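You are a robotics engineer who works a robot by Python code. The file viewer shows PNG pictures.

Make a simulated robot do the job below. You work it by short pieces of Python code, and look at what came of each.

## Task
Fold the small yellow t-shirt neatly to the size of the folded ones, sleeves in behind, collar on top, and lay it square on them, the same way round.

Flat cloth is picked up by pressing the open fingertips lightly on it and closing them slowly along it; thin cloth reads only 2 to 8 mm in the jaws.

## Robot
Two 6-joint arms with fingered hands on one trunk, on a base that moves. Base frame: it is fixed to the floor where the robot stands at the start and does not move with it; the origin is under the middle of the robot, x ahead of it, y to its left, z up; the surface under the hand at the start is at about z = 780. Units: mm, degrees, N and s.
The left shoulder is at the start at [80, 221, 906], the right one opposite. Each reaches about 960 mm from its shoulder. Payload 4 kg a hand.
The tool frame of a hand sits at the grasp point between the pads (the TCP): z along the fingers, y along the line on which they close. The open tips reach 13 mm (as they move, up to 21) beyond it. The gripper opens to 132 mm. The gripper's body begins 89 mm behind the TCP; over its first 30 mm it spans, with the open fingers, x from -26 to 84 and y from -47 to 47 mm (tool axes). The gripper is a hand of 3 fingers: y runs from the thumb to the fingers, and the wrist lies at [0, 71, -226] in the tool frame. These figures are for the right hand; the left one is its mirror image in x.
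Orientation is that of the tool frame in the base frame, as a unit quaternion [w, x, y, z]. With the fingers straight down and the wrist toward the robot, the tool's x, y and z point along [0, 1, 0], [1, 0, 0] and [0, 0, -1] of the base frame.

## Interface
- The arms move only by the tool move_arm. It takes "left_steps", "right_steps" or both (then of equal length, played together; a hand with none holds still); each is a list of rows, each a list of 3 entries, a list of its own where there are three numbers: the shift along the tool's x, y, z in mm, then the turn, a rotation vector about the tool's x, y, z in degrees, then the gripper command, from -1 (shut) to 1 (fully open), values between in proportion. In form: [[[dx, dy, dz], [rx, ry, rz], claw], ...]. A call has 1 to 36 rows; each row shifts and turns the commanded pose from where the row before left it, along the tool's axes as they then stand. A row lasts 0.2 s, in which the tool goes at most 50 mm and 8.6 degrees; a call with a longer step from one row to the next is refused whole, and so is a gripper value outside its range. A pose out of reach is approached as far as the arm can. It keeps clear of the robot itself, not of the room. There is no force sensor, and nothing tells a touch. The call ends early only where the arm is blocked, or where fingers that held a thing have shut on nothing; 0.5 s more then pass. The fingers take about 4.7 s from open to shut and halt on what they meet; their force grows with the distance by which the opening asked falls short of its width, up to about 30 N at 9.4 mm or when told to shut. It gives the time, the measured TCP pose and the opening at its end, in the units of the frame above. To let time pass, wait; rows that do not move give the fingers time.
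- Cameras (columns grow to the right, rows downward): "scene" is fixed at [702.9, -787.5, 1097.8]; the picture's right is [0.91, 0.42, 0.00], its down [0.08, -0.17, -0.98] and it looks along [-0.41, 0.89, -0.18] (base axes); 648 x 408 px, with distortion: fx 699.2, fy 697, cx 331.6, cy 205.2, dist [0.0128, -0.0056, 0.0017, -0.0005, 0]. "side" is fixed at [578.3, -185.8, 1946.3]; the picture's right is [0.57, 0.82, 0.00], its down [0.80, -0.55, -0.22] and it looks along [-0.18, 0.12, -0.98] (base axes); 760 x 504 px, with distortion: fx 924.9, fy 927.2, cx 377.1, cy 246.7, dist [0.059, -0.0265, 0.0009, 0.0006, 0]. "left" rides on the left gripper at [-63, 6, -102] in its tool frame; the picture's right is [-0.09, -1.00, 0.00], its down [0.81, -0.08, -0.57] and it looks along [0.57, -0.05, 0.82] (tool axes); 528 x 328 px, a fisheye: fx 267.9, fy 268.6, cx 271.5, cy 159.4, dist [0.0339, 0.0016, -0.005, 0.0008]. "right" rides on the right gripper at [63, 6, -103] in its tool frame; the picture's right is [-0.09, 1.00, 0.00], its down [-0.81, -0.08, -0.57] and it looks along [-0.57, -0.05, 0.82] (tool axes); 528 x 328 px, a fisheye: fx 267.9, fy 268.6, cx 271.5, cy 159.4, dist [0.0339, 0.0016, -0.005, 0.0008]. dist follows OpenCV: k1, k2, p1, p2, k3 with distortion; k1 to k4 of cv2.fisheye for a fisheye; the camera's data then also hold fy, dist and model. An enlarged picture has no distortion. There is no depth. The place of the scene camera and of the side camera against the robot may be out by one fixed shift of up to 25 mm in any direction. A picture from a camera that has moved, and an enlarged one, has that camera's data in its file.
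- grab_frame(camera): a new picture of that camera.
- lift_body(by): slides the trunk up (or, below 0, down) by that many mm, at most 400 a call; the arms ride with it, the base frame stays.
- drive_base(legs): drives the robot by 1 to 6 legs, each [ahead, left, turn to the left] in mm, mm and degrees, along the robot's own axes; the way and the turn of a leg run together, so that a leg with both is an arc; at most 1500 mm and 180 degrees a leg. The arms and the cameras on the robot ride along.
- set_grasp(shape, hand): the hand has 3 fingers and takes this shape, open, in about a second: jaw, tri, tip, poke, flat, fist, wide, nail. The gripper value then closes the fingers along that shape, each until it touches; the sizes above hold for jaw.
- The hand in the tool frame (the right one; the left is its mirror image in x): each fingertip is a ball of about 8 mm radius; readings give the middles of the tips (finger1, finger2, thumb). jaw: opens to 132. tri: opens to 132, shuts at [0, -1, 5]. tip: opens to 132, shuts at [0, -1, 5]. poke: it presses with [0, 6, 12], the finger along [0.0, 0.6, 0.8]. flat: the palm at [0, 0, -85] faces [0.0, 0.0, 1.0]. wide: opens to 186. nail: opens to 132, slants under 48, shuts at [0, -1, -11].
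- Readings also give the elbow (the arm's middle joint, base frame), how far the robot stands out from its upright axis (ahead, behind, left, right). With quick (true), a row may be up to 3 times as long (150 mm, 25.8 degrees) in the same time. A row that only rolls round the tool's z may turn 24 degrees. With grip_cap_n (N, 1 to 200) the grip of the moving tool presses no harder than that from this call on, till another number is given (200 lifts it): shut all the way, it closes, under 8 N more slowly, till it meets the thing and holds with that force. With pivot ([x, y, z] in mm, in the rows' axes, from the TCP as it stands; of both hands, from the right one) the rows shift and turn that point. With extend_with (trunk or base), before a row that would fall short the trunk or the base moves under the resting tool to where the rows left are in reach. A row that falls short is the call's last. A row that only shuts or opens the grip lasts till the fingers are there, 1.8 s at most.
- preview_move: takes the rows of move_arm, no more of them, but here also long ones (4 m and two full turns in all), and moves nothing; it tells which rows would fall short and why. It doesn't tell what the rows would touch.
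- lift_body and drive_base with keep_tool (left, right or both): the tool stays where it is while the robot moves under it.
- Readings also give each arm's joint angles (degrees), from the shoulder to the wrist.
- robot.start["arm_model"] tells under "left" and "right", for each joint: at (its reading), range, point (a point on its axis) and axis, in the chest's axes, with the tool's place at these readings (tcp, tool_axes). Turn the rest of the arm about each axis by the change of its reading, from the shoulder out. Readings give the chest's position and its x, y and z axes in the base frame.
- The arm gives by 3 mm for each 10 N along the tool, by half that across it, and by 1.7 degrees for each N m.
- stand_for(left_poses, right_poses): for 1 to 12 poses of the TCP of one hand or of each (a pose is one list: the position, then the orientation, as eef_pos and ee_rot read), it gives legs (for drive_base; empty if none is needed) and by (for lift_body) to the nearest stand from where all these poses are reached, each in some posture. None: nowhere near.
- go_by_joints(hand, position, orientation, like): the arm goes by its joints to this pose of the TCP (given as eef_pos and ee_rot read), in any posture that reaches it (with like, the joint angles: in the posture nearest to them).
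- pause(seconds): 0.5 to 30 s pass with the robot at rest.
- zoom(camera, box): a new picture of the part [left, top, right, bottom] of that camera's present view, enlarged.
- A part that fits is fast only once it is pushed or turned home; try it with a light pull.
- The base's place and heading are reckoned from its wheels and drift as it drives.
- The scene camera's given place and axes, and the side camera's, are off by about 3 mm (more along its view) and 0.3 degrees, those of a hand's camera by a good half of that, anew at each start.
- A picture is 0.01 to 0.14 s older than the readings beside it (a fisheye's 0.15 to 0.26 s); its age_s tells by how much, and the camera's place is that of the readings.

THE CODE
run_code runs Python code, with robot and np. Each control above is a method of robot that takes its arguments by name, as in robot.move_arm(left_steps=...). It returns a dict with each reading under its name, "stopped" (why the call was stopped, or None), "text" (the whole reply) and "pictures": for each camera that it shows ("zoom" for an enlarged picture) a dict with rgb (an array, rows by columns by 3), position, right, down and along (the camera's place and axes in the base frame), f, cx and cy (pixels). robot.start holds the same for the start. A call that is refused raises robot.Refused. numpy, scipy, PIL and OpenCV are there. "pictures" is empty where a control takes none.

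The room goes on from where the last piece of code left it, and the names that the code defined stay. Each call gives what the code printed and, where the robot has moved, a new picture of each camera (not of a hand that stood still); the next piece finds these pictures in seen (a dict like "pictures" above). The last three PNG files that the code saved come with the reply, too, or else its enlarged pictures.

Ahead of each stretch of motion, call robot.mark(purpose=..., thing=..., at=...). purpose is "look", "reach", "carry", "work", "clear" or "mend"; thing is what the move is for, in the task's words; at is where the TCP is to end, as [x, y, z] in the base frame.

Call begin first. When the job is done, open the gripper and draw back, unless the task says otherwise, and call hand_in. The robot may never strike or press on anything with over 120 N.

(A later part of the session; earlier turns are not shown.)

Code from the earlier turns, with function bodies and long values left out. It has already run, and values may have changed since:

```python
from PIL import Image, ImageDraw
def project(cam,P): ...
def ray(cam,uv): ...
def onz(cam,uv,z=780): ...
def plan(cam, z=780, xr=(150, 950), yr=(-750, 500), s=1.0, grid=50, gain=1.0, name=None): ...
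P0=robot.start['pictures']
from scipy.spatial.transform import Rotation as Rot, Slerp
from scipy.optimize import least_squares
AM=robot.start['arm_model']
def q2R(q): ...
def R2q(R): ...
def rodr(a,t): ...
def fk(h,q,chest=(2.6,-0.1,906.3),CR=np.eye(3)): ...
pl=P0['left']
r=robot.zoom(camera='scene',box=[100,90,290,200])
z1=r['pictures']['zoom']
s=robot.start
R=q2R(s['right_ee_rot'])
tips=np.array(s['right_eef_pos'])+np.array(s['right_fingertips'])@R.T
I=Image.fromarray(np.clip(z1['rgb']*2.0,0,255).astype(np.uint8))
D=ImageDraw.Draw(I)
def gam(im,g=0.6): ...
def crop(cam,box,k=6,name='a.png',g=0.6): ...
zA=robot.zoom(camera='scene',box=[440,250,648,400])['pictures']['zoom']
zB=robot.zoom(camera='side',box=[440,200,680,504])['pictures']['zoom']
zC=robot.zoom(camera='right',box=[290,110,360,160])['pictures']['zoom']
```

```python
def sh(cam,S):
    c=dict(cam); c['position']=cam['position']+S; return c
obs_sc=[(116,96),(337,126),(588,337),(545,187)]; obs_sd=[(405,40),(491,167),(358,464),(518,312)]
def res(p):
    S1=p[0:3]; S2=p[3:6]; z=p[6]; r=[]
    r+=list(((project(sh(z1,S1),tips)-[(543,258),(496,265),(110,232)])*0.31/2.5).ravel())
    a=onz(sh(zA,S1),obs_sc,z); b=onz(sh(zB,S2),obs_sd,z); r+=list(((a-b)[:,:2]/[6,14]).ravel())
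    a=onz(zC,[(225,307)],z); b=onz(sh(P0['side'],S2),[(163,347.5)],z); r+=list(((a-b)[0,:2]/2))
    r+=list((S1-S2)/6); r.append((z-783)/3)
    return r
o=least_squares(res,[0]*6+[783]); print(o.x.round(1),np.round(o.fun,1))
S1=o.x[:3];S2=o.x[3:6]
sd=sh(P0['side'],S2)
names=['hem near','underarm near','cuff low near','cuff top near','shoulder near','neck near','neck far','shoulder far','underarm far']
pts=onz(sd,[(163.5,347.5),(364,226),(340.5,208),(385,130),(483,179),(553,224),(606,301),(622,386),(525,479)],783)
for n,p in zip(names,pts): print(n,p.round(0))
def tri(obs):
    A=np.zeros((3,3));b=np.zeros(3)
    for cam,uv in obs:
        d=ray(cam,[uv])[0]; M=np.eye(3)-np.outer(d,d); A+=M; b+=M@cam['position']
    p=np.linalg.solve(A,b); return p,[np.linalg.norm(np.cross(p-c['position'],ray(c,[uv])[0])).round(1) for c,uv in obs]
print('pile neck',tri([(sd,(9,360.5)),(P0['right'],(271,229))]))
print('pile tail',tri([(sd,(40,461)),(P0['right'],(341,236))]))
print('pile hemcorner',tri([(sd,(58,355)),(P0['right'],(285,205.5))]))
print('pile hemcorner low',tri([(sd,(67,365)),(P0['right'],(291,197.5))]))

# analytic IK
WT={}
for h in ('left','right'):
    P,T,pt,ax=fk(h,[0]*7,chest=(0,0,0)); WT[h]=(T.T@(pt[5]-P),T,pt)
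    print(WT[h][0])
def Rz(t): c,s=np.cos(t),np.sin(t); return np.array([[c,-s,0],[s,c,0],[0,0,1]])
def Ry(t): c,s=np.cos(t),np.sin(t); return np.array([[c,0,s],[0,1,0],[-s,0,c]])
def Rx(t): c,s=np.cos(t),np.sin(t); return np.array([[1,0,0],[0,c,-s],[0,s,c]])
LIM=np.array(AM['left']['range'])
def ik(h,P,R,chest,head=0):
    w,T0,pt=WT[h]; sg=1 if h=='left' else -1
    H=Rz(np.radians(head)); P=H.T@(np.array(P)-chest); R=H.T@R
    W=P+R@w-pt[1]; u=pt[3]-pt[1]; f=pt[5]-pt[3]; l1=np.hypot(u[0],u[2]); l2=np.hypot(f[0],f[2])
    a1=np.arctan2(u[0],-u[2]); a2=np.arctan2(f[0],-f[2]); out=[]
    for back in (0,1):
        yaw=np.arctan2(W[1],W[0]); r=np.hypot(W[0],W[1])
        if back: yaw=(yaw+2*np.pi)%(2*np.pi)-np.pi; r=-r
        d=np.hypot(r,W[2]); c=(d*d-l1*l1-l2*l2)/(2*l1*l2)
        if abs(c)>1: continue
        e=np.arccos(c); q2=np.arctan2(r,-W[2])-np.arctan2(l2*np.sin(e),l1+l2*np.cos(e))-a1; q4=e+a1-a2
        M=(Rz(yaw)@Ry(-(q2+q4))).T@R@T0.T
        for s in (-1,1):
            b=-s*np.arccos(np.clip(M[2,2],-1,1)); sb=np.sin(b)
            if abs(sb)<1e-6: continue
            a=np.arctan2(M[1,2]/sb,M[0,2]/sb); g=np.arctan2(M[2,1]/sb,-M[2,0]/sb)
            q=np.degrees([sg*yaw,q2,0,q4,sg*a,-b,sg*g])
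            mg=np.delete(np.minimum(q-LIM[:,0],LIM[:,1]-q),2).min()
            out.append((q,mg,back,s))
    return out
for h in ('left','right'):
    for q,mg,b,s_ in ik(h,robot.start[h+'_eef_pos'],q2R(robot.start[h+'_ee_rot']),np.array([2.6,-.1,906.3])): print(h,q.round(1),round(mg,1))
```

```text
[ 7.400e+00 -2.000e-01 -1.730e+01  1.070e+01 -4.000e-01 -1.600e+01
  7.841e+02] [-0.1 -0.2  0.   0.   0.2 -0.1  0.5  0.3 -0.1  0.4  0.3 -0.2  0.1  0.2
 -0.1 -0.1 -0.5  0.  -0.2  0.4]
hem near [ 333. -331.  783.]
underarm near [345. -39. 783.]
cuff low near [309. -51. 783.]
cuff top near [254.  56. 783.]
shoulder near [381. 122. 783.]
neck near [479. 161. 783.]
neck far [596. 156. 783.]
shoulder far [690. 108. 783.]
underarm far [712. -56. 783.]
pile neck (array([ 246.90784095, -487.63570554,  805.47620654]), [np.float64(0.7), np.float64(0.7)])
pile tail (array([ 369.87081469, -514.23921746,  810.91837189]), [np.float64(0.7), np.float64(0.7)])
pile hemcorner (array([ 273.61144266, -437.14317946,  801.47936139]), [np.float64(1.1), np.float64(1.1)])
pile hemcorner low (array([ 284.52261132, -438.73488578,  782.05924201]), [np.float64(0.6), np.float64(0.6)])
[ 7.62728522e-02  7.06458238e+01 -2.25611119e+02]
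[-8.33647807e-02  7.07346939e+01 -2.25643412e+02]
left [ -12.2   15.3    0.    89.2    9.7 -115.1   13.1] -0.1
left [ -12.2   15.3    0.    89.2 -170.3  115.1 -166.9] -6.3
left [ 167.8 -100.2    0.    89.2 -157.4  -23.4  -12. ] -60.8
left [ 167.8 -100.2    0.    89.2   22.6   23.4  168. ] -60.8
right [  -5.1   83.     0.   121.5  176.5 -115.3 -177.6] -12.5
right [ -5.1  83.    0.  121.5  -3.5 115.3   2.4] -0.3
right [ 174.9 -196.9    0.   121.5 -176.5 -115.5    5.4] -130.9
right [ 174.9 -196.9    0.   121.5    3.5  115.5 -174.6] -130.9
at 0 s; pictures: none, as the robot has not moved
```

```python
plan(P0['right'],z=806,xr=(200,560),yr=(-720,-380),s=2.5,grid=20,gain=1.3,name='a.png')
plan(sd,z=806,xr=(200,560),yr=(-720,-380),s=2.5,grid=20,gain=1.3,name='b.png')
def ori(psi,tx=0,ty=0):
    # tool y heading psi, fingers down; then lean: tx>0 fingers point toward +x, ty>0 toward +y
    y=np.array([np.cos(np.radians(psi)),np.sin(np.radians(psi)),0]); z=np.array([0,0,-1.]); R=np.column_stack([np.cross(y,z),y,z])
    return Rot.from_rotvec(np.radians([ty,-tx,0])).as_matrix()@R
def table(h,pts,lift,base=(0,0),tx=0,ty=0):
    print(h,'lift',lift,'base',base,' psi:',' '.join('%7d'%p for p in range(-180,180,30)))
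    for p in pts:
        row=[]
        for psi in range(-180,180,30):
            so=[x for x in ik(h,p,ori(psi,tx,ty),np.array([2.6+base[0],base[1],906.3+lift])) if x[2]==0]
            d={x[3]:x[1] for x in so}
            row.append('%3s/%3s'%tuple(('%d'%d[k] if k in d and d[k]>0 else '.') for k in (-1,1)))
        print('%28s'%str(p),' '.join(row))
Lp=[(280,25,795),(430,25,950),(590,15,795),(790,0,795),(480,10,795),(460,125,795),(610,120,795),(440,-320,795),(600,-325,795)]
Rp=[(350,-310,795),(500,-318,795),(690,-328,795),(460,125,795),(610,120,795),(440,-320,795),(600,-325,795),(270,-620,820),(500,-630,1070)]
for lift in (350,450,550,650):
    table('left',Lp,lift); table('right',Rp,lift)
```

```text
0, 795)   8/  .  21/ 15   4/  4   ./  .   ./  .   ./  .   ./  .   ./  .   ./  .   5/  5  21/ 15   7/  .
            (600, -325, 795)   4/  .  29/ 12  15/ 15   ./  .   ./  .   ./  .   ./  .   ./  .   ./  .  11/ 11  26/ 15  11/  .
            (270, -620, 820)  10/ 10   ./  .   ./  .   ./  .   ./  .   ./  .   ./  .   ./  .  15/ 15  16/  2   ./  .  24/  8
           (500, -630, 1070)   2/  2   ./  .   ./  .   ./  .   ./  .   ./  .   ./  .   ./  .   ./  .   2/  2   2/  .   1/  .
left lift 450 base (0, 0)  psi:    -180    -150    -120     -90     -60     -30       0      30      60      90     120     150
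              (280, 25, 795)  24/ 17  16/ 16   ./  .   ./  .   ./  .   ./  .   ./  .   ./  .  15/ 15  24/ 17  15/  .  13/  .
              (430, 25, 950)  18/  5   7/  7   ./  .   ./  .   ./  .   ./  .   ./  .   ./  .   ./  .   6/  6  19/  6   ./  .
              (590, 15, 795)  20/  2  39/ 18  22/ 22   8/  8   ./  .   ./  .   ./  .   2/  2  14/ 14  30/ 22  38/ 12   2/  .
               (790, 0, 795)   ./  .   ./  .   ./  .   ./  .   ./  .   ./  .   ./  .   ./  .   ./  .   ./  .   ./  .   ./  .
              (480, 10, 795)  26/  5  30/ 20  12/ 12   ./  .   ./  .   ./  .   ./  .   ./  .  10/ 10  28/ 21  31/  8   ./  .
             (460, 125, 795)  10/  .  37/ 15  18/ 18   0/  0   ./  .   ./  .   ./  .   ./  .   ./  .  17/ 17  36/ 16  12/  .
             (610, 120, 795)   6/  .  41/ 13  28/ 23  12/ 12   ./  .   ./  .   ./  .   ./  .   8/  8  23/ 23  40/ 17  16/  .
            (440, -320, 795)  38/ 22   ./  .   ./  .   ./  .   ./  .   ./  .   ./  .   ./  .  33/ 24  38/ 12   ./  .  29/  7
            (600, -325, 795)   ./  .   ./  .   ./  .   ./  .   ./  .   ./  .   ./  .   ./  .   ./  .   ./  .   ./  .   ./  .
right lift 450 base (0, 0)  psi:    -180    -150    -120     -90     -60     -30       0      30      60      90     120     150
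            (350, -310, 795)  18/  1  24/ 18  14/ 14   ./  .   ./  .   ./  .   ./  .   ./  .   ./  .  18/ 18  24/ 16   9/  .
            (500, -318, 795)   8/  .  38/ 14  20/ 20   3/  3   ./  .   ./  .   ./  .   ./  .   0/  0  18/ 18  36/ 16  13/  .
            (690, -328, 795)   6/  .  43/ 14  37/ 23  19/ 19   ./  .   ./  .   ./  .   ./  .   ./  .  32/ 24  47/ 18  19/  1
             (460, 125, 795)  42/ 14   7/  .  14/  .  39/ 16  22/ 22   6/  6   ./  .   ./  .   ./  .   ./  .   8/  8  25/ 23
             (610, 120, 795)  36/ 10   ./  .  29/  7  44/ 21  25/ 24   ./  .   ./  .   ./  .   ./  .   ./  .  14/ 14  42/ 23
            (440, -320, 795)  12/  .  35/ 16  17/ 17   ./  .   ./  .   ./  .   ./  .   ./  .   ./  .  18/ 18  35/ 15  11/  .
            (600, -325, 795)   6/  .  41/ 13  27/ 23  10/ 10   ./  .   ./  .   ./  .   ./  .   7/  7  23/ 23  39/ 17  16/  .
            (270, -620, 820)  23/ 22   5/  5   ./  .   ./  .   ./  .   ./  .   ./  .  10/ 10  28/ 19  22/  3   ./  .  31/  9
           (500, -630, 1070)  12/ 12   1/  1   ./  .   ./  .   ./  .   ./  .   ./  .   ./  .   0/  0  11/ 11   4/  .   3/  .
left lift 550 base (0, 0)  psi:    -180    -150    -120     -90     -60     -30       0      30      60      90     120     150
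              (280, 25, 795)  41/ 20  29/ 24  10/ 10   ./  .   ./  .   ./  .   ./  .  10/ 10  28/ 24  41/ 21  21/  2  19/  1
              (430, 25, 950)  24/  6  21/ 21   3/  3   ./  .   ./  .   ./  .   ./  .   ./  .   2/  2  20/ 20  26/  7   ./  .
              (590, 15, 795)  27/  6  53/ 22  38/ 25   ./  .   ./  .   ./  .   ./  .   ./  .  27/ 22  45/ 25  49/ 17   5/  .
               (790, 0, 795)   ./  .   ./  .   ./  .   ./  .   ./  .   ./  .   ./  .   ./  .   ./  .   ./  .   ./  .   ./  .
              (480, 10, 795)  34/  9  44/ 22  26/ 23  11/ 11   1/  1   ./  .   0/  0   9/  9  23/ 23  41/ 23  39/ 12   ./  .
             (460, 125, 795)  15/  .  51/ 18  31/ 24  14/ 14   0/  0   ./  .   ./  .   0/  0  13/ 13  30/ 24  50/ 19  17/  0
             (610, 120, 795)  10/  .  51/ 18  42/ 25  29/ 21   ./  .   ./  .   ./  .   ./  .  24/ 19  38/ 25  54/ 21  23/  3
            (440, -320, 795)   ./  .   ./  .   ./  .   ./  .   ./  .   ./  .   ./  .   ./  .   ./  .   ./  .   ./  .   ./  .
            (600, -325, 795)   ./  .   ./  .   ./  .   ./  .   ./  .   ./  .   ./  .   ./  .   ./  .   ./  .   ./  .   ./  .
right lift 550 base (0, 0)  psi:    -180    -150    -120     -90     -60     -30       0      30      60      90     120     150
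            (350, -310, 795)  25/  4  42/ 21  26/ 24   8/  8   ./  .   ./  .   ./  .   ./  .  12/ 12  31/ 24  41/ 19  14/  .
            (500, -318, 795)  13/  .  52/ 18  33/ 24  16/ 16   3/  3   ./  .   ./  .   2/  2  14/ 14  31/ 24  50/ 19  19/  1
            (690, -328, 795)  11/  .  24/ 24   ./  .   ./  .   ./  .   ./  .   ./  .   ./  .   ./  .   ./  .   ./  .  30/  9
             (460, 125, 795)  52/ 18  12/  .  20/  2  53/ 20  36/ 24  22/ 19  16/  7   ./  .   ./  .  16/ 10  24/ 21  39/ 24
             (610, 120, 795)  18/ 18   ./  .  23/ 19   ./  .   ./  .   ./  .   ./  .   ./  .   ./  .   ./  .   ./  .   ./  .
            (440, -320, 795)  17/  0  50/ 19  30/ 24  12/ 12   ./  .   ./  .   ./  .   ./  .  13/ 13  30/ 24  50/ 19  16/  .
            (600, -325, 795)  10/  .  51/ 18  41/ 25  27/ 21   ./  .   ./  .   ./  .   ./  .  25/ 19  37/ 25  54/ 21  22/  3
            (270, -620, 820)  33/ 23  18/ 18   3/  3   ./  .   ./  .   ./  .   7/  7  23/ 23  41/ 21  29/  6   ./  .  36/ 12
           (500, -630, 1070)  23/ 13  10/ 10   ./  .   ./  .   ./  .   ./  .   ./  .   ./  .   9/  9  22/ 14   7/  .   5/  .
left lift 650 base (0, 0)  psi:    -180    -150    -120     -90     -60     -30       0      30      60      90     120     150
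              (280, 25, 795)  49/ 27  42/ 26  25/ 18  13/  7   7/  .   7/  .  13/  6  24/ 18  41/ 26  49/ 27  30/ 10  28/  8
              (430, 25, 950)  31/  8  34/ 21  15/ 15   ./  .   ./  .   ./  .   ./  .   ./  .  14/ 14  33/ 21  33/  9   ./  .
              (590, 15, 795)   ./  .   ./  .   ./  .   ./  .   ./  .   ./  .   ./  .   ./  .   ./  .   ./  .   ./  .  17/ 10
               (790, 0, 795)   ./  .   ./  .   ./  .   ./  .   ./  .   ./  .   ./  .   ./  .   ./  .   ./  .   ./  .   ./  .
              (480, 10, 795)  48/ 19  48/ 29  35/ 26   ./  .   ./  .   ./  .   ./  .   ./  .  33/ 25  47/ 29  54/ 22   ./  .
             (460, 125, 795)  23/  5  65/ 26  45/ 27  30/ 20  20/  8  16/  .  16/  .  20/  7  29/ 19  44/ 27  64/ 26  27/  7
             (610, 120, 795)  26/  9   ./  .   ./  .   ./  .   ./  .   ./  .   ./  .   ./  .   ./  .   ./  .   ./  .  24/ 24
            (440, -320, 795)   ./  .   ./  .   ./  .   ./  .   ./  .   ./  .   ./  .   ./  .   ./  .   ./  .   ./  .   ./  .
            (600, -325, 795)   ./  .   ./  .   ./  .   ./  .   ./  .   ./  .   ./  .   ./  .   ./  .   ./  .   ./  .   ./  .
right lift 650 base (0, 0)  psi:    -180    -150    -120     -90     -60     -30       0      30      60      90     120     150
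            (350, -310, 795)  36/ 13  50/ 27  39/ 25  23/ 17  12/  5   7/  .   7/  .  14/  8  26/ 19  43/ 26  50/ 26  22/  4
            (500, -318, 795)  21/  4  58/ 26  48/ 28  34/ 21  11/  9   ./  .   ./  .   ./  .  33/ 20  46/ 27  57/ 27  29/  9
            (690, -328, 795)   ./  .   ./  .   ./  .   ./  .   ./  .   ./  .   ./  .   ./  .   ./  .   ./  .   ./  .   ./  .
             (460, 125, 795)  31/ 31  24/  7  35/ 14  28/ 28   ./  .   ./  .   ./  .   ./  .   ./  .   ./  .   ./  .   ./  .
             (610, 120, 795)   ./  .   ./  .   ./  .   ./  .   ./  .   ./  .   ./  .   ./  .   ./  .   ./  .   ./  .   ./  .
            (440, -320, 795)  26/  7  63/ 26  44/ 26  28/ 19  18/  7  13/  .  13/  .  18/  7  28/ 20  44/ 27  63/ 26  24/  6
            (600, -325, 795)  24/  8  18/ 18   ./  .   ./  .   ./  .   ./  .   ./  .   ./  .   ./  .   ./  .   ./  .  31/ 19
            (270, -620, 820)  33/ 27  33/ 23  23/ 12  16/  .   ./  .  21/  2  25/ 16  38/ 25  50/ 26  39/ 14   1/  .  36/ 20
           (500, -630, 1070)  36/ 13  21/ 21   5/  5   ./  .   ./  .   ./  .   ./  .   5/  5  20/ 20  35/ 14  10/  .   8/  .
at 0 s; pictures: a.png, b.png
```

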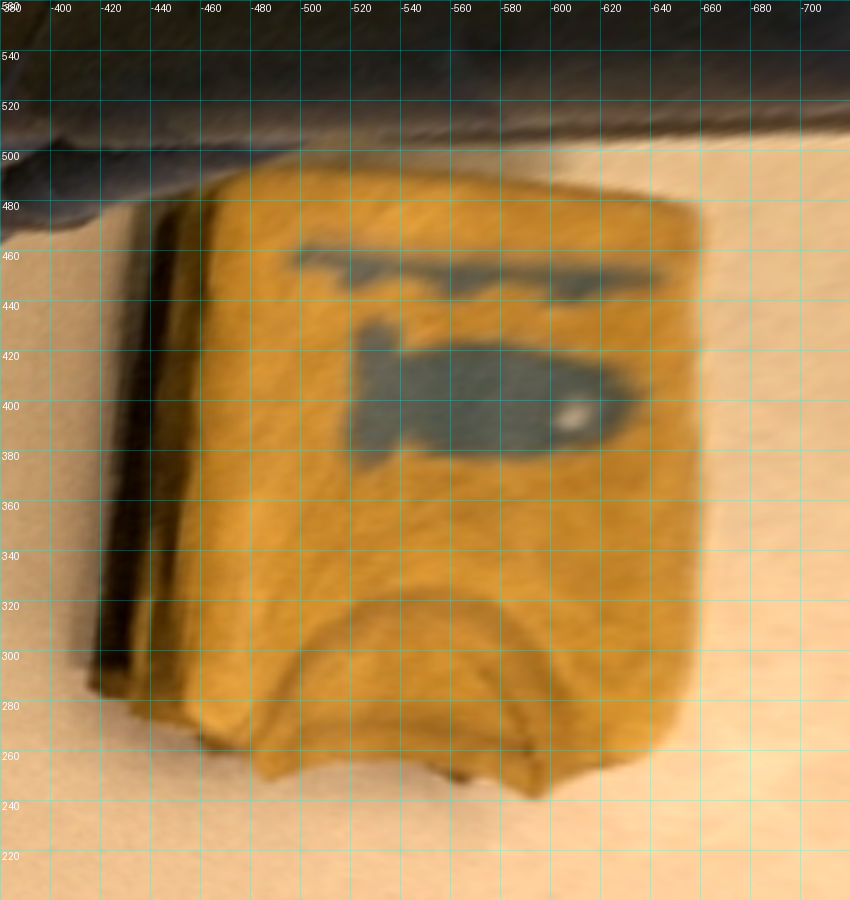

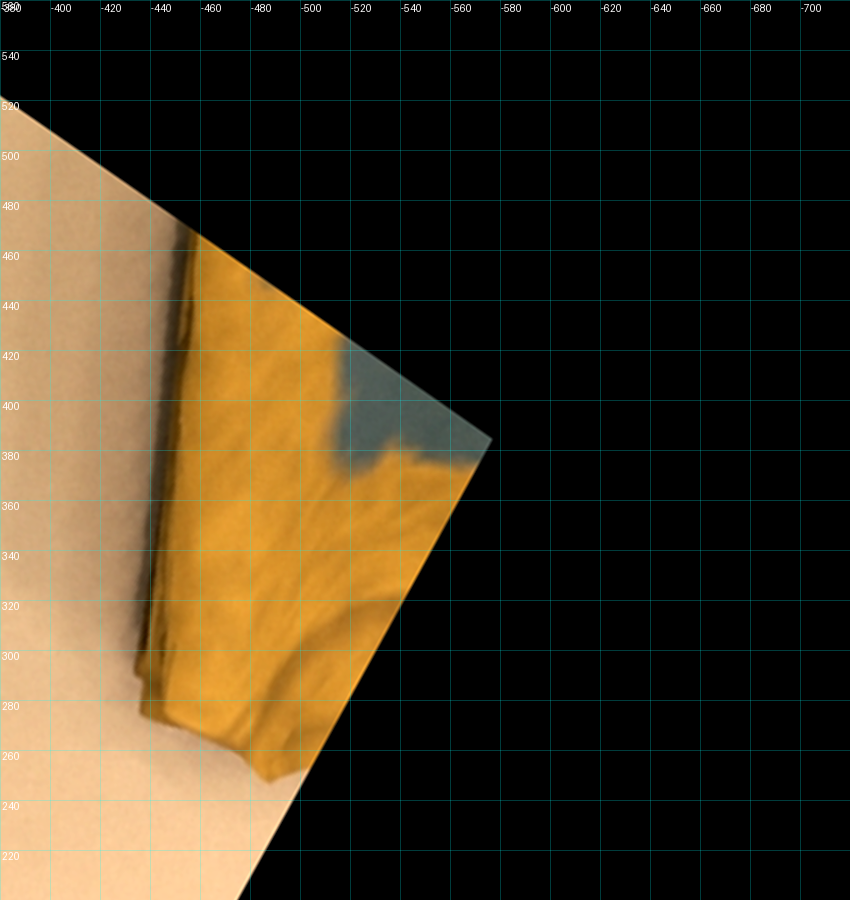

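```python
for z in (150,250): print('base rim',z,onz(sd,[(310,5),(345,25),(365,50),(381,72)],z).round(0).tolist())
print('table edge',onz(sd,[(0,293),(250,155),(400,70),(535,0),(545,5),(759,305)],780).round(0).tolist())
print('leg',onz(sd,[(405,0),(447,0),(410,52),(450,32)],500).round(0).tolist())
pr=P0['right']
print('table right',onz(pr,[(182,5),(204,130),(249,318),(370,315),(480,262)],780).round(0).tolist())
for z in (0,400): print('chair',z,onz(pr,[(50,295),(90,260),(85,325),(70,275)],z).round(0).tolist())
for z in (150,250): print('base rim R',z,onz(pr,[(118,20),(135,38),(160,42),(186,36)],z).round(0).tolist())
plan(pr,z=0,xr=(-1200,600),yr=(-2200,200),s=0.45,grid=200,gain=1.6,name='a.png')
zz=robot.zoom(camera='side',box=[130,0,480,200])['pictures']['zoom']; Image.fromarray(gam(zz['rgb'],0.5)).save('b.png')
Image.fromarray(gam(P0['left']['rgb'],0.5)).resize((1056,656)).save('c.png')
```

```text
base rim 150 [[-244.0, 215.0, 150.0], [-166.0, 251.0, 150.0], [-97.0, 254.0, 150.0], [-38.0, 254.0, 150.0]]
base rim 250 [[-198.0, 193.0, 250.0], [-124.0, 226.0, 250.0], [-58.0, 229.0, 250.0], [-3.0, 229.0, 250.0]]
table edge [[159.0, -463.0, 780.0], [182.0, -108.0, 780.0], [196.0, 120.0, 780.0], [216.0, 327.0, 780.0], [230.0, 334.0, 780.0], [706.0, 310.0, 780.0]]
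leg [[2.0, 273.0, 500.0], [42.0, 331.0, 500.0], [83.0, 227.0, 500.0], [92.0, 302.0, 500.0]]
table right [[177.0, -133.0, 780.0], [170.0, -302.0, 780.0], [135.0, -954.0, 780.0], [525.0, -1012.0, 780.0], [839.0, -784.0, 780.0]]
chair 0 [[-3245.0, -3030.0, 0.0], [-1561.0, -1884.0, 0.0], [-3337.0, -4109.0, 0.0], [-2139.0, -2253.0, 0.0]]
chair 400 [[-1966.0, -1980.0, 400.0], [-892.0, -1249.0, 400.0], [-2024.0, -2667.0, 400.0], [-1261.0, -1484.0, 400.0]]
base rim R 150 [[-290.0, -127.0, 150.0], [-237.0, -211.0, 150.0], [-140.0, -247.0, 150.0], [-36.0, -244.0, 150.0]]
base rim R 250 [[-230.0, -128.0, 250.0], [-182.0, -203.0, 250.0], [-95.0, -235.0, 250.0], [-3.0, -233.0, 250.0]]
at 0 s; pictures: a.png, b.png, c.png
```

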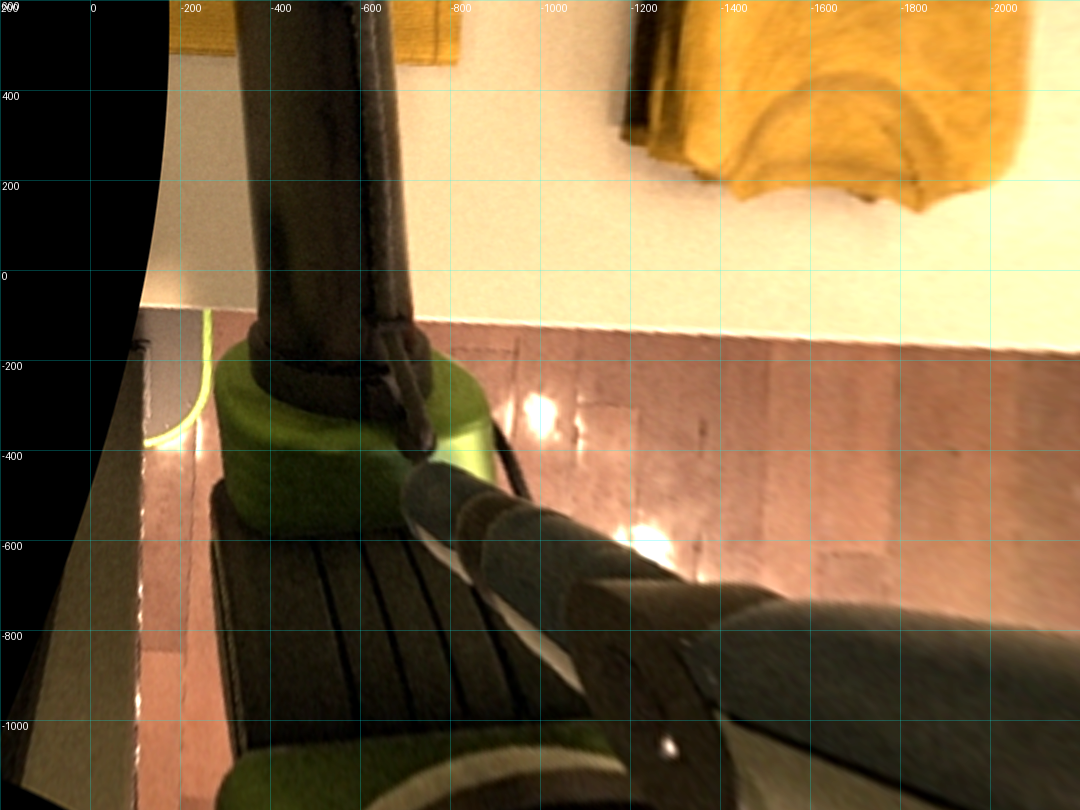

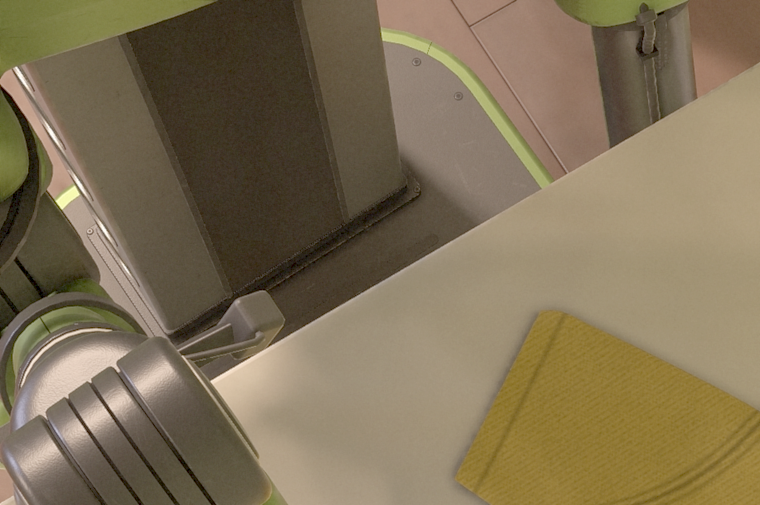

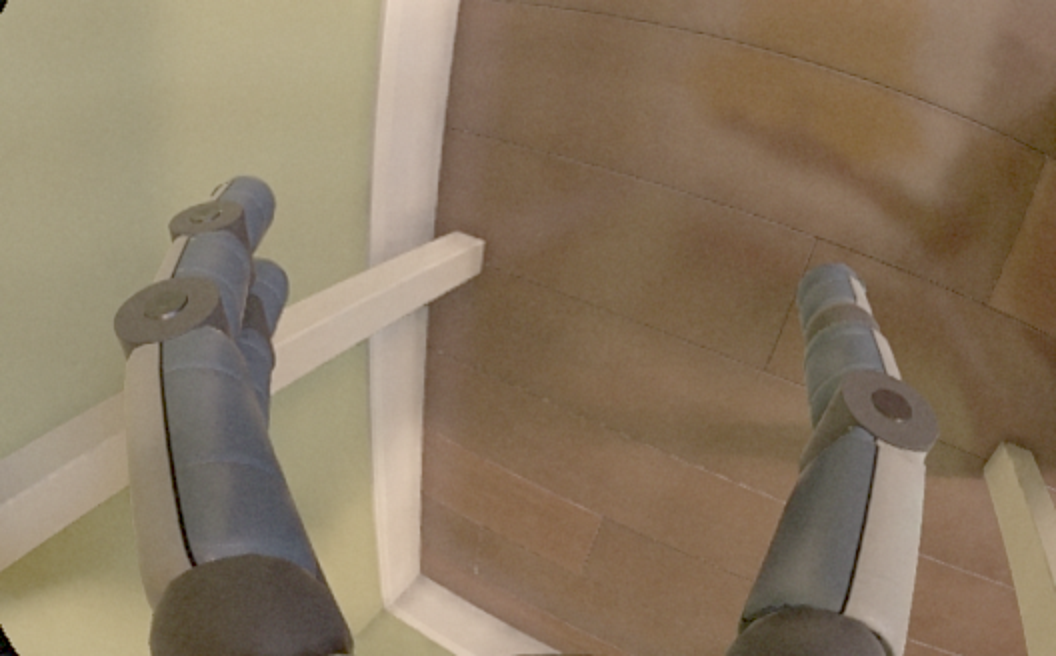

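```python
ang=np.radians(-2.6); U=np.array([-np.sin(ang),np.cos(ang),0]); V=np.array([np.cos(ang),np.sin(ang),0]); C0=np.array([516.0,-339.0,0]); ZT=781.
def SW(s,w,z=0): return C0+s*U+w*V+np.array([0,0,z])
for n,p in zip(names,pts): print(n,round((p-C0)@U),round((p-C0)@V),end='; ')
print()
def flap(s,w,sg,psi,tilt=40,f=103,hk=0.8,n=9):
    out=[]
    for t in np.linspace(0,1,n):
        a=np.pi*t; r=w-f
        out.append((SW(s,sg*(f+r*np.cos(a)),ZT+18+hk*r*np.sin(a)+10*t),ori(psi,tx=sg*tilt*t)))
    return out
def marg(h,path,chest,head=0,s=-1,ret=False):
    qs=[];m=99
    for P,R in path:
        so=[x for x in ik(h,P,R,chest,head) if x[2]==0 and x[3]==s]
        if not so: return (-99,None) if ret else -99
        q,mg=so[0][:2]
        mg=min(mg,q[3]-25)
        if qs and np.abs(q-qs[-1]).max()>100: mg=-50
        qs.append(q); m=min(m,mg)
    return (m,np.array(qs)) if ret else m
def CH(bx,by,l): return np.array([2.6+bx,by,906.3+l])
import itertools
for sg in (-1,1):
  best=[]
  for bx,by,l in itertools.product((-50,0,50,100,150),(0,-100,-150,-200),(400,450,500,550)):
    c=CH(bx,by,l)
    ml={p:round(marg('left',flap(358,235,sg,p),c)) for p in (150,165,180,195)}
    mr={p:round(marg('right',flap(22,145,sg,p),c)) for p in (210,195,180,165)}
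    best.append((min(max(ml.values()),max(mr.values())),bx,by,l,ml,mr))
  best.sort(key=lambda x:-x[0])
  print('side',sg)
  for b in best[:22]: print(b)
```

```text
hem near 0 -183; underarm near 292 -184; cuff low near 278 -220; cuff top near 383 -279; shoulder near 455 -156; neck near 498 -59; neck far 498 57; shoulder far 454 154; underarm far 292 183; 
side -1
(19, 50, -200, 550, {150: 19, 165: 6, 180: -50, 195: 6}, {210: 3, 195: -50, 180: 6, 165: 21})
(19, 100, -100, 550, {150: -50, 165: -50, 180: 4, 195: 19}, {210: 20, 195: 6, 180: -7, 165: 8})
(18, 50, -100, 550, {150: -5, 165: -50, 180: 3, 195: 18}, {210: 20, 195: 6, 180: -7, 165: 8})
(17, 100, 0, 550, {150: -50, 165: 0, 180: 15, 195: 17}, {210: 20, 195: 21, 180: 6, 165: -50})
(17, 100, -200, 550, {150: 17, 165: 6, 180: -50, 195: 6}, {210: -8, 195: -7, 180: 8, 165: 22})
(16, 150, 0, 550, {150: -50, 165: 3, 180: 16, 195: 15}, {210: 18, 195: 23, 180: 8, 165: -7})
(16, 150, -100, 550, {150: -50, 165: -50, 180: 6, 195: 16}, {210: 21, 195: 6, 180: -7, 165: 8})
(15, 0, -100, 500, {150: 5, 165: -50, 180: 2, 195: 15}, {210: 18, 195: 5, 180: -7, 165: 6})
(15, 100, 0, 500, {150: -50, 165: 1, 180: 15, 195: 9}, {210: 12, 195: 16, 180: 6, 165: -7})
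(14, 0, -200, 500, {150: 14, 165: 5, 180: -50, 195: 5}, {210: 6, 195: -50, 180: 5, 165: 18})
(14, 150, -150, 550, {150: -50, 165: -50, 180: -1, 195: 14}, {210: 12, 195: -50, 180: 2, 165: 17})
(14, 150, -200, 550, {150: 14, 165: 6, 180: -50, 195: 6}, {210: -50, 195: -5, 180: 11, 165: 24})
(13, 50, 0, 500, {150: -50, 165: -1, 180: 13, 195: 11}, {210: 14, 195: 18, 180: 5, 165: -50})
(13, 50, -100, 500, {150: -5, 165: -50, 180: 3, 195: 13}, {210: 17, 195: 4, 180: -7, 165: 6})
(13, 50, -150, 550, {150: 13, 165: -5, 180: -2, 195: 12}, {210: 14, 195: -6, 180: 0, 165: 14})
(13, 100, -150, 550, {150: 12, 165: -50, 180: -2, 195: 13}, {210: 13, 195: -50, 180: 1, 165: 15})
(13, 150, 0, 500, {150: -50, 165: 4, 180: 13, 195: 7}, {210: 10, 195: 16, 180: 8, 165: -5})
(12, 50, -200, 500, {150: 12, 165: 4, 180: -50, 195: 4}, {210: 2, 195: -7, 180: 6, 165: 18})
(11, 0, 0, 450, {150: -50, 165: -3, 180: 11, 195: 6}, {210: 9, 195: 13, 180: 3, 165: -50})
(11, 0, -150, 500, {150: 11, 165: -2, 180: -3, 195: 11}, {210: 12, 195: -2, 180: -1, 165: 12})
(11, 50, 0, 550, {150: -50, 165: -3, 180: 11, 195: 3}, {210: 22, 195: 19, 180: 5, 165: -50})
(11, 50, -150, 500, {150: 10, 165: -5, 180: -2, 195: 11}, {210: 11, 195: -6, 180: 0, 165: 13})
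side 1
(31, 150, 0, 500, {150: -50, 165: 2, 180: 23, 195: 31}, {210: 36, 195: 30, 180: 11, 165: -50})
(31, 150, -100, 550, {150: -50, 165: -50, 180: 12, 195: 31}, {210: 37, 195: 16, 180: -50, 165: 15})
(28, 100, 0, 450, {150: -50, 165: -1, 180: 19, 195: 28}, {210: 33, 195: 25, 180: 7, 165: -50})
(28, 100, -100, 500, {150: -50, 165: -50, 180: 9, 195: 28}, {210: 33, 195: 14, 180: -50, 165: 13})
(28, 150, 0, 550, {150: -50, 165: 4, 180: 28, 195: 27}, {210: 44, 195: 35, 180: 13, 165: -50})
(27, 150, -200, 550, {150: 27, 165: 14, 180: -50, 195: 18}, {210: -50, 195: -50, 180: 12, 165: 34})
(26, 50, 0, 400, {150: -50, 165: -3, 180: 16, 195: 26}, {210: 32, 195: 22, 180: 5, 165: -50})
(26, 100, -150, 550, {150: 25, 165: -50, 180: 3, 195: 26}, {210: 29, 195: -13, 180: 1, 165: 24})
(26, 100, -200, 550, {150: 26, 165: 14, 180: -50, 195: 18}, {210: -50, 195: -50, 180: 10, 165: 32})
(26, 150, -150, 550, {150: 13, 165: -50, 180: 3, 195: 26}, {210: 29, 195: -50, 180: 2, 165: 25})
(25, 50, -100, 450, {150: 7, 165: -50, 180: 6, 195: 25}, {210: 29, 195: 12, 180: -50, 165: 11})
(24, 100, 0, 500, {150: -50, 165: 0, 180: 22, 195: 24}, {210: 42, 195: 29, 180: 9, 165: -50})
(24, 100, -150, 500, {150: 24, 165: -50, 180: 1, 195: 22}, {210: 26, 195: -50, 180: 0, 165: 21})
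(24, 100, -200, 500, {150: 24, 165: 12, 180: -50, 195: 15}, {210: 18, 195: -50, 180: 8, 165: 28})
(24, 150, 0, 450, {150: -50, 165: 1, 180: 20, 195: 24}, {210: 28, 195: 27, 180: 9, 165: -50})
(23, 150, -100, 500, {150: -50, 165: -50, 180: 9, 195: 23}, {210: 32, 195: 14, 180: -50, 165: 13})
(22, 50, -200, 450, {150: 22, 165: 10, 180: -7, 195: 13}, {210: 17, 195: -50, 180: 5, 165: 24})
(22, 100, -100, 550, {150: -50, 165: -50, 180: 11, 195: 22}, {210: 37, 195: 16, 180: -50, 165: 15})
(21, 0, -150, 400, {150: 21, 165: 3, 180: -1, 195: 17}, {210: 22, 195: 5, 180: -2, 165: 15})
(21, 0, -200, 400, {150: 21, 165: 9, 180: -7, 195: 11}, {210: 17, 195: -50, 180: 4, 165: 21})
(21, 50, -150, 450, {150: 21, 165: -50, 180: 0, 195: 19}, {210: 23, 195: 5, 180: -1, 165: 18})
(21, 50, -150, 500, {150: 20, 165: -50, 180: 1, 195: 21}, {210: 27, 195: 6, 180: -1, 165: 20})
at 0 s; pictures: none, as the robot has not moved
```

```python
ST=dict(robot.start); CMD={}
def meas(h): return np.array(ST[h+'_eef_pos'],float), q2R(ST[h+'_ee_rot'])
def upd(r,show=True):
    global ST
    ST={**ST,**r}
    if show:
        print('t',r['t'],'stopped',r['stopped'],'chest',r.get('chest position'),'base',r.get('robot x, y, heading'))
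        for h in ('left','right'):
            P,R=meas(h); e=''
            if h in CMD: e=' err %s %.1f deg'%((P-CMD[h][0]).round(1),np.degrees(Rot.from_matrix(R@CMD[h][1].T).magnitude()))
            print(h,P,'gap',ST[h+'_finger_gap'],'tips',ST[h+'_fingertips'],'q',ST[h+'_joint angles'],e)
def sync(*hs):
    for h in hs or ('left','right'): CMD[h]=meas(h)
sync()
def claw(g): return float(np.clip(g/66-1,-1,1))
def torows(h,path):
    P,R=CMD[h]; rows=[]
    for Pn,Rn,g in path:
        rows.append([(R.T@(np.array(Pn)-P)).tolist(),np.degrees(Rot.from_matrix(R.T@Rn).as_rotvec()).tolist(),claw(g)]); P,R=np.array(Pn,float),Rn
    return rows
def stepmax(rows): return round(max(np.linalg.norm(r[0]) for r in rows),1), round(max(np.linalg.norm(r[1]) for r in rows),1)
def run(left=None,right=None,preview=False,**kw):
    a={}
    if left: a['left_steps']=torows('left',left)
    if right: a['right_steps']=torows('right',right)
    if preview:
        print({k:(len(v),stepmax(v)) for k,v in a.items()}); r=robot.preview_move(**a); print(r['text']); return r
    r=robot.move_arm(**a,**kw)
    if left: CMD['left']=(np.array(left[-1][0],float),left[-1][1])
    if right: CMD['right']=(np.array(right[-1][0],float),right[-1][1])
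    upd(r); return r
def ease(n,a=0.25):
    t=(np.arange(n)+0.5)/n; v=np.minimum(1,np.minimum(t,1-t)/a); s=np.cumsum(v); return s/s[-1]
def ortho(R): return Rot.from_matrix(R).as_matrix()
q0=np.array(ST['left_joint angles']); q1=np.array([-12.3,-60,0,138,4,-108,-10.])
c=np.array(ST['chest position'])
Pa,Ra,_,_=fk('left',q0,c); dP=CMD['left'][0]-Pa
pathL=[]
for t in ease(16):
    P,R,pt,ax=fk('left',q0+(q1-q0)*t,c); pathL.append((P+dP*(1-t),ortho(R),132-(132-80)*t))
    print(P.round(0),'elbow',pt[3].round(0),'wrist',pt[5].round(0),R[:,2].round(2))
run(left=pathL,preview=True)
c2=CH(100,-100,550)
for sg in (-1,1):
    print(marg('left',flap(358,235,sg,195),c2,ret=True)[1].round(0)); print(marg('right',flap(22,145,sg,205),c2,ret=True)[1].round(0))
```

```text
[584.  91. 375.] elbow [209. 193. 553.] wrist [541. 121. 605.] [ 0.47 -0.12 -0.88]
[568.  94. 364.] elbow [195. 196. 548.] wrist [528. 123. 595.] [ 0.46 -0.12 -0.88]
[541. 100. 348.] elbow [170. 201. 541.] wrist [504. 129. 579.] [ 0.44 -0.13 -0.89]
[502. 107. 328.] elbow [136. 209. 534.] wrist [471. 136. 561.] [ 0.42 -0.14 -0.9 ]
[457. 116. 310.] elbow [ 96. 218. 530.] wrist [432. 144. 543.] [ 0.4  -0.14 -0.91]
[410. 125. 296.] elbow [ 55. 226. 531.] wrist [391. 153. 530.] [ 0.37 -0.15 -0.92]
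[363. 134. 287.] elbow [ 15. 235. 536.] wrist [351. 162. 521.] [ 0.34 -0.16 -0.93]
[316. 143. 283.] elbow [-24. 244. 545.] wrist [311. 171. 517.] [ 0.31 -0.17 -0.93]
[270. 152. 283.] elbow [-62. 252. 559.] wrist [272. 179. 518.] [ 0.29 -0.17 -0.94]
[225. 161. 287.] elbow [-98. 260. 577.] wrist [234. 188. 522.] [ 0.26 -0.18 -0.95]
[182. 169. 296.] elbow [-132.  267.  599.] wrist [197. 196. 531.] [ 0.23 -0.19 -0.96]
[140. 177. 309.] elbow [-164.  274.  624.] wrist [163. 203. 543.] [ 0.19 -0.19 -0.96]
[106. 184. 324.] elbow [-189.  280.  650.] wrist [134. 209. 557.] [ 0.17 -0.2  -0.97]
[ 82. 188. 335.] elbow [-206.  283.  669.] wrist [116. 213. 568.] [ 0.15 -0.2  -0.97]
[ 69. 191. 343.] elbow [-215.  285.  681.] wrist [105. 216. 576.] [ 0.13 -0.21 -0.97]
[ 65. 192. 346.] elbow [-218.  286.  685.] wrist [101. 216. 578.] [ 0.13 -0.21 -0.97]
{'left_steps': (16, (np.float64(50.0), np.float64(2.3)))}
left hand would fall short: row 8, 9, 10, 11, 12, 13, 14, 15, 16 (row 8: the arm would meet the robot's body; short by 19.0 mm and 1.0 degrees; another posture of the arm reaches the last pose; with extend_with the robot looks for a place from which the rows are in reach)
left fingertips at the last pose, as now bent (base frame): [[130.0, 156.0, 357.0], [138.0, 179.0, 354.0], [-5.0, 214.0, 328.0]]
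[[ -66.  -39.    0.  115.  -41.  -74.  -88.]
 [ -54.  -38.    0.  123.  -35.  -75. -105.]
 [ -41.  -33.    0.  128.  -27.  -79. -123.]
 [ -31.  -24.    0.  127.  -21.  -86. -137.]
 [ -24.  -14.    0.  120.  -16.  -93. -146.]
 [ -20.   -4.    0.  109.  -14.  -95. -150.]
 [ -17.    5.    0.   95.  -12.  -94. -152.]
 [ -15.   12.    0.   79.  -10.  -90. -153.]
 [ -14.   19.    0.   63.   -9.  -85. -153.]]
[[  9. -37.   0. 115.  30. -46. 132.]
 [  7. -35.   0. 117.  24. -54. 139.]
 [  6. -31.   0. 118.  21. -63. 144.]
 [  6. -26.   0. 116.  19. -71. 149.]
 [  5. -20.   0. 113.  18. -77. 152.]
 [  4. -14.   0. 108.  17. -83. 154.]
 [  4.  -9.   0. 102.  16. -86. 155.]
 [  4.  -5.   0.  95.  16. -89. 156.]
 [  4.  -1.   0.  87.  16. -90. 157.]]
[[ -14.   28.    0.   47.  -28.  -43. -136.]
 [ -15.   20.    0.   66.  -27.  -48. -138.]
 [ -16.   12.    0.   82.  -28.  -52. -139.]
 [ -18.    3.    0.   96.  -31.  -53. -136.]
 [ -22.   -7.    0.  106.  -37.  -51. -130.]
 [ -26.  -16.    0.  111.  -48.  -47. -118.]
 [ -33.  -24.    0.  111.  -64.  -45.  -99.]
 [ -39.  -27.    0.  104.  -80.  -47.  -78.]
 [ -43.  -26.    0.   94.  -94.  -52.  -60.]]
[[  4.   6.   0.  79.  24. -52. 141.]
 [  5.   3.   0.  85.  25. -49. 139.]
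 [  5.  -2.   0.  91.  28. -46. 137.]
 [  5.  -7.   0.  95.  31. -42. 133.]
 [  6. -11.   0.  99.  36. -37. 126.]
 [  6. -16.   0. 100.  45. -31. 116.]
 [  7. -19.   0.  99.  60. -26. 100.]
 [  8. -21.   0.  96.  82. -23.  76.]
 [  8. -22.   0.  91. 106. -25.  51.]]
at 0 s; pictures: scene, side
```

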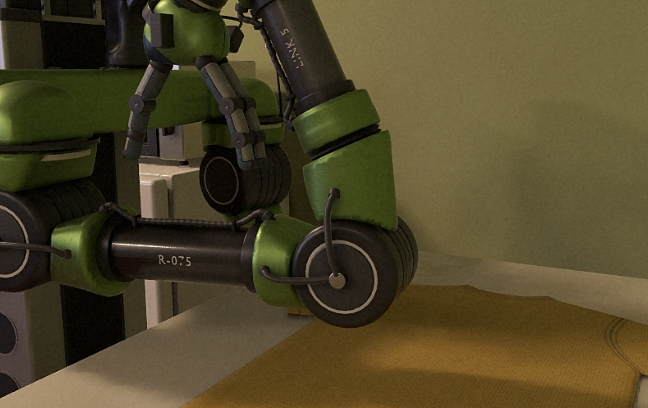

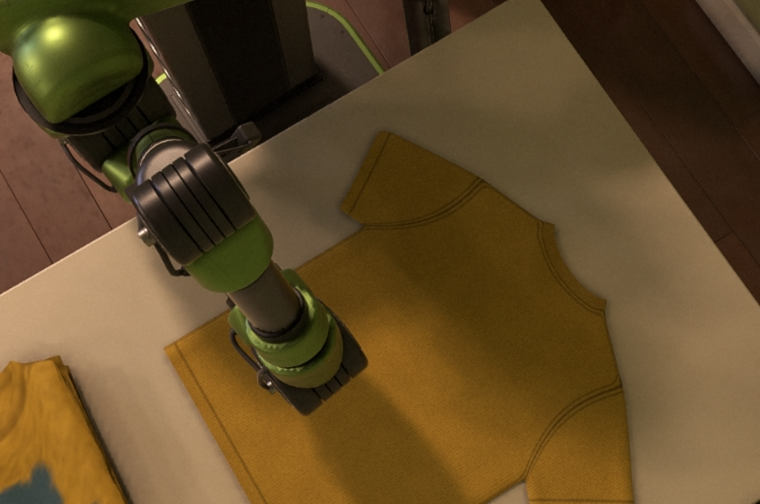

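```python
def line(A,B,n,a=0.25,g0=None):
    (Pa,Ra,ga),(Pb,Rb,gb)=A,B; sl=Slerp([0,1],Rot.from_matrix([Ra,Rb]))
    return [(np.array(Pa)+(np.array(Pb)-Pa)*t,sl(min(t,1)).as_matrix(),ga+(gb-ga)*t) for t in ease(n,a)]
q1=np.array([-12.3,-60,0,142,4,-108,-10.]); P1,R1,pt,_=fk('left',q1,c); print(P1,pt[5],pt[3])
pathL=line((*CMD['left'],132),(P1,ortho(R1),80),15)
print(marg('left',[p[:2] for p in pathL],c,ret=True)[1].round(0))
r=run(left=pathL,preview=True)
```

```text
[ 87.03312167 186.65624866 367.36155099] [107.86893065 214.98423788 601.13725736] [-218.09944705  285.99542098  685.35425531]
[[ -12.   15.    0.   90.   10. -116.   13.]
 [ -12.   12.    0.   94.   10. -117.   12.]
 [ -12.    8.    0.   99.   10. -119.   11.]
 [ -12.    2.    0.  106.   10. -122.   10.]
 [ -12.   -3.    0.  112.    9. -124.    8.]
 [ -12.  -10.    0.  118.    9. -125.    6.]
 [ -12.  -16.    0.  124.    9. -126.    4.]
 [ -11.  -22.    0.  129.    8. -125.    2.]
 [ -11.  -29.    0.  133.    7. -124.   -1.]
 [ -11.  -36.    0.  136.    6. -122.   -3.]
 [ -11.  -44.    0.  139.    5. -119.   -6.]
 [ -11.  -51.    0.  141.    5. -114.   -8.]
 [ -11.  -56.    0.  142.    4. -111.  -10.]
 [ -12.  -59.    0.  142.    4. -109.  -10.]
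 [ -12.  -60.    0.  142.    4. -108.  -11.]]
{'left_steps': (15, (np.float64(45.4), np.float64(2.2)))}
left hand would fall short: row 2, 3, 4, 5, 6, 7, 8 (row 2: joint 5 at its end (1 is at the shoulder); short by 19.0 mm and 1.0 degrees; another posture of the arm reaches the last pose; with extend_with the robot looks for a place from which the rows are in reach)
left fingertips at the last pose, as now bent (base frame): [[151.0, 151.0, 384.0], [159.0, 174.0, 380.0], [19.0, 208.0, 344.0]]
at 0 s; pictures: scene, side
```

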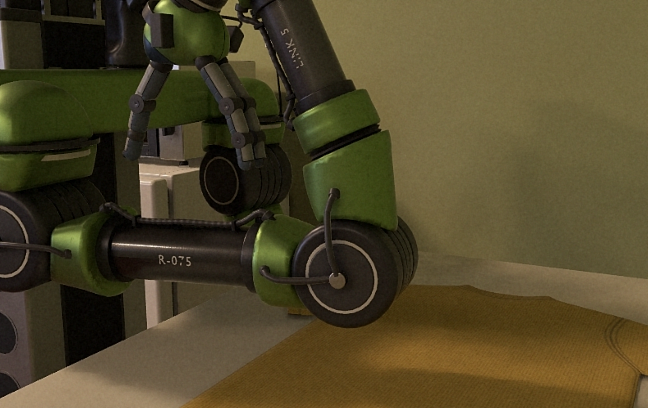

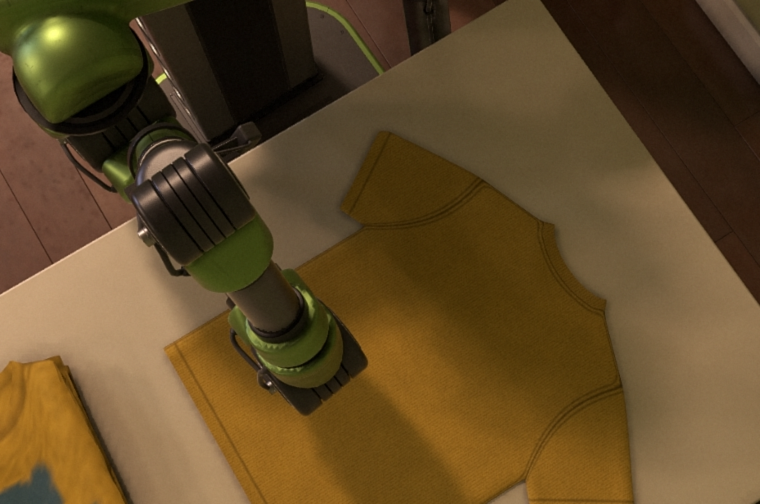

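```python
def armq(h,W,chest):
    w=WT[h][0]; R=ori(150); so=[x for x in ik(h,np.array(W)-R@w,R,chest) if x[2]==0]; return so[0][0][:4]
Wa=fk('left',q0,c)[2][5]; Wb=np.array([100,216,600.])
def mkpath(wend,n=15):
    out=[]
    for t in ease(n):
        q=np.r_[armq('left',Wa+(Wb-Wa)*t,c),q0[4:]+(np.array(wend)-q0[4:])*t]
        P,R,pt,_=fk('left',q,c); out.append((P+dP*(1-t),ortho(R),132-(132-70)*t))
    return out,q
pathL,qe=mkpath([0,-103,-55]); print(qe.round(0)); print(np.array([p[0] for p in pathL]).round(0).tolist()); print(pathL[-1][1].round(2))
r=robot.preview_move(left_steps=torows('left',pathL)); print(stepmax(torows('left',pathL)),r['text'])
```

```text
[ -13.  -61.    0.  142.    0. -103.  -55.]
[[586.0, 91.0, 376.0], [575.0, 91.0, 377.0], [556.0, 91.0, 379.0], [526.0, 92.0, 382.0], [491.0, 93.0, 384.0], [451.0, 96.0, 386.0], [409.0, 99.0, 385.0], [362.0, 104.0, 384.0], [310.0, 110.0, 382.0], [254.0, 117.0, 379.0], [194.0, 126.0, 376.0], [133.0, 136.0, 375.0], [87.0, 145.0, 376.0], [58.0, 150.0, 378.0], [49.0, 152.0, 378.0]]
[[ 0.87  0.49 -0.07]
 [ 0.38 -0.76 -0.52]
 [-0.31  0.43 -0.85]]
(np.float64(61.7), np.float64(7.1)) every row is in reach
left fingertips at the last pose, as now bent (base frame): [[73.0, 89.0, 410.0], [94.0, 98.0, 402.0], [11.0, 207.0, 343.0]]
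at 0 s; pictures: scene, side
```

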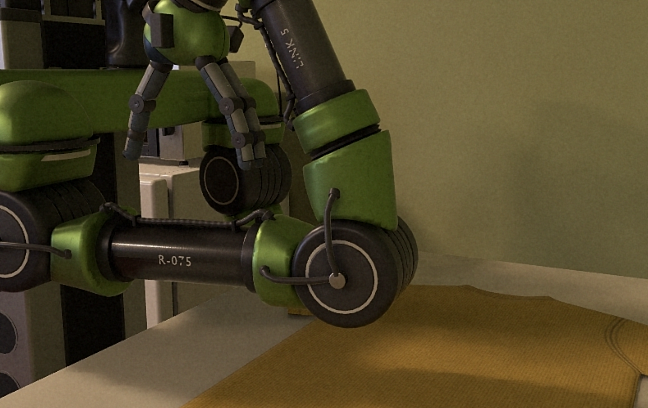

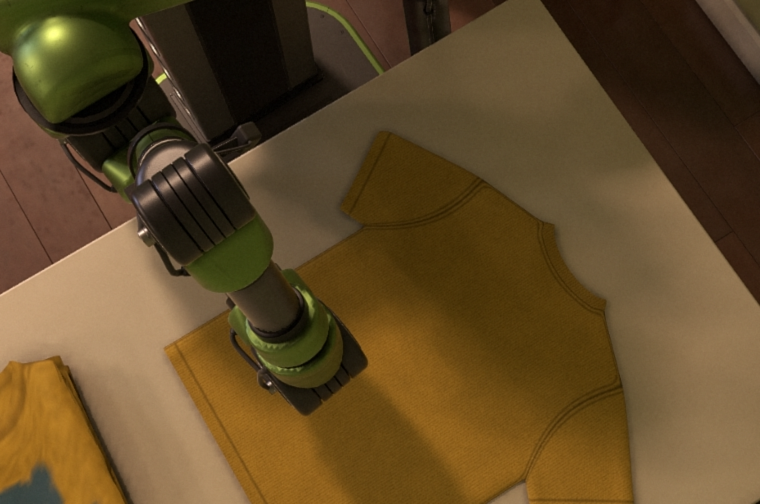

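```python
pathL,qe=mkpath([0,-103,-55],n=19); print(stepmax(torows('left',pathL)))
robot.mark(purpose='reach',thing='small yellow t-shirt (left arm out from under the table)',at=pathL[-1][0].round(0).tolist())
r=run(left=pathL)
print(r['text'])
print(fk('left',ST['left_joint angles'],ST['chest position'])[2].round(0))
```

```text
(np.float64(49.4), np.float64(5.7))
t 4.5 stopped None chest [0.9, 0.4, 906.3] base [0.1, -1.0, -0.1]
left [ 48.7 152.  378.3] gap 69.9 tips [[-12.1, 43.5, 4.8], [12.4, 43.1, 4.4], [0.4, -43.9, 4.1]] q [-16.1, -61.5, 0.0, 142.0, 0.8, -102.9, -52.4]  err [-0.1 -0.1 -0. ] 0.1 deg
right [ 276.5 -197.1 1001.3] gap 132.0 tips [[12.6, 74.1, 5.4], [-12.4, 73.6, 5.2], [0.5, -75.5, 4.0]] q [-5.1, 83.3, 0.0, 121.5, -3.5, 115.1, 2.4]  err [-0.1  0.2  0.3] 0.2 deg
t: 4.5
left_eef_pos: [48.7, 152.0, 378.3]
left_ee_rot: [0.254, 0.933, 0.233, -0.103]
left_finger_gap: 69.9
left_shape: jaw
left_fingertips: [[-12.1, 43.5, 4.8], [12.4, 43.1, 4.4], [0.4, -43.9, 4.1]]
left_joint angles: [-16.1, -61.5, 0.0, 142.0, 0.8, -102.9, -52.4]
left_elbow: [-219.0, 307.0, 694.0]
right_eef_pos: [276.5, -197.1, 1001.3]
right_ee_rot: [-0.001, 0.707, 0.708, -0.002]
right_finger_gap: 132.0
right_shape: jaw
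right_fingertips: [[12.6, 74.1, 5.4], [-12.4, 73.6, 5.2], [0.5, -75.5, 4.0]]
right_joint angles: [-5.1, 83.3, 0.0, 121.5, -3.5, 115.1, 2.4]
right_elbow: [455.0, -187.0, 901.0]
left joints allow a turn about the tool's z of: [0.0, -10.0]
trunk travel left (down, up): [-159.0, 681.0]
robot x, y, heading: [0.1, -1.0, -0.1]
stands out: [530.0, 300.0, 370.0, 300.0]
chest position: [0.9, 0.4, 906.3]
chest axes: [[1.0, 0.0001, -0.001], [-0.0001, 1.0, -0.0003], [0.001, 0.0003, 1.0]]
[[  78.  221. 1010.]
 [  78.  221.  907.]
 [ -16.  249.  853.]
 [-220.  308.  693.]
 [-122.  279.  638.]
 [  98.  216.  600.]
 [  72.  222.  536.]]
at 4 s; pictures: scene, left, side
```

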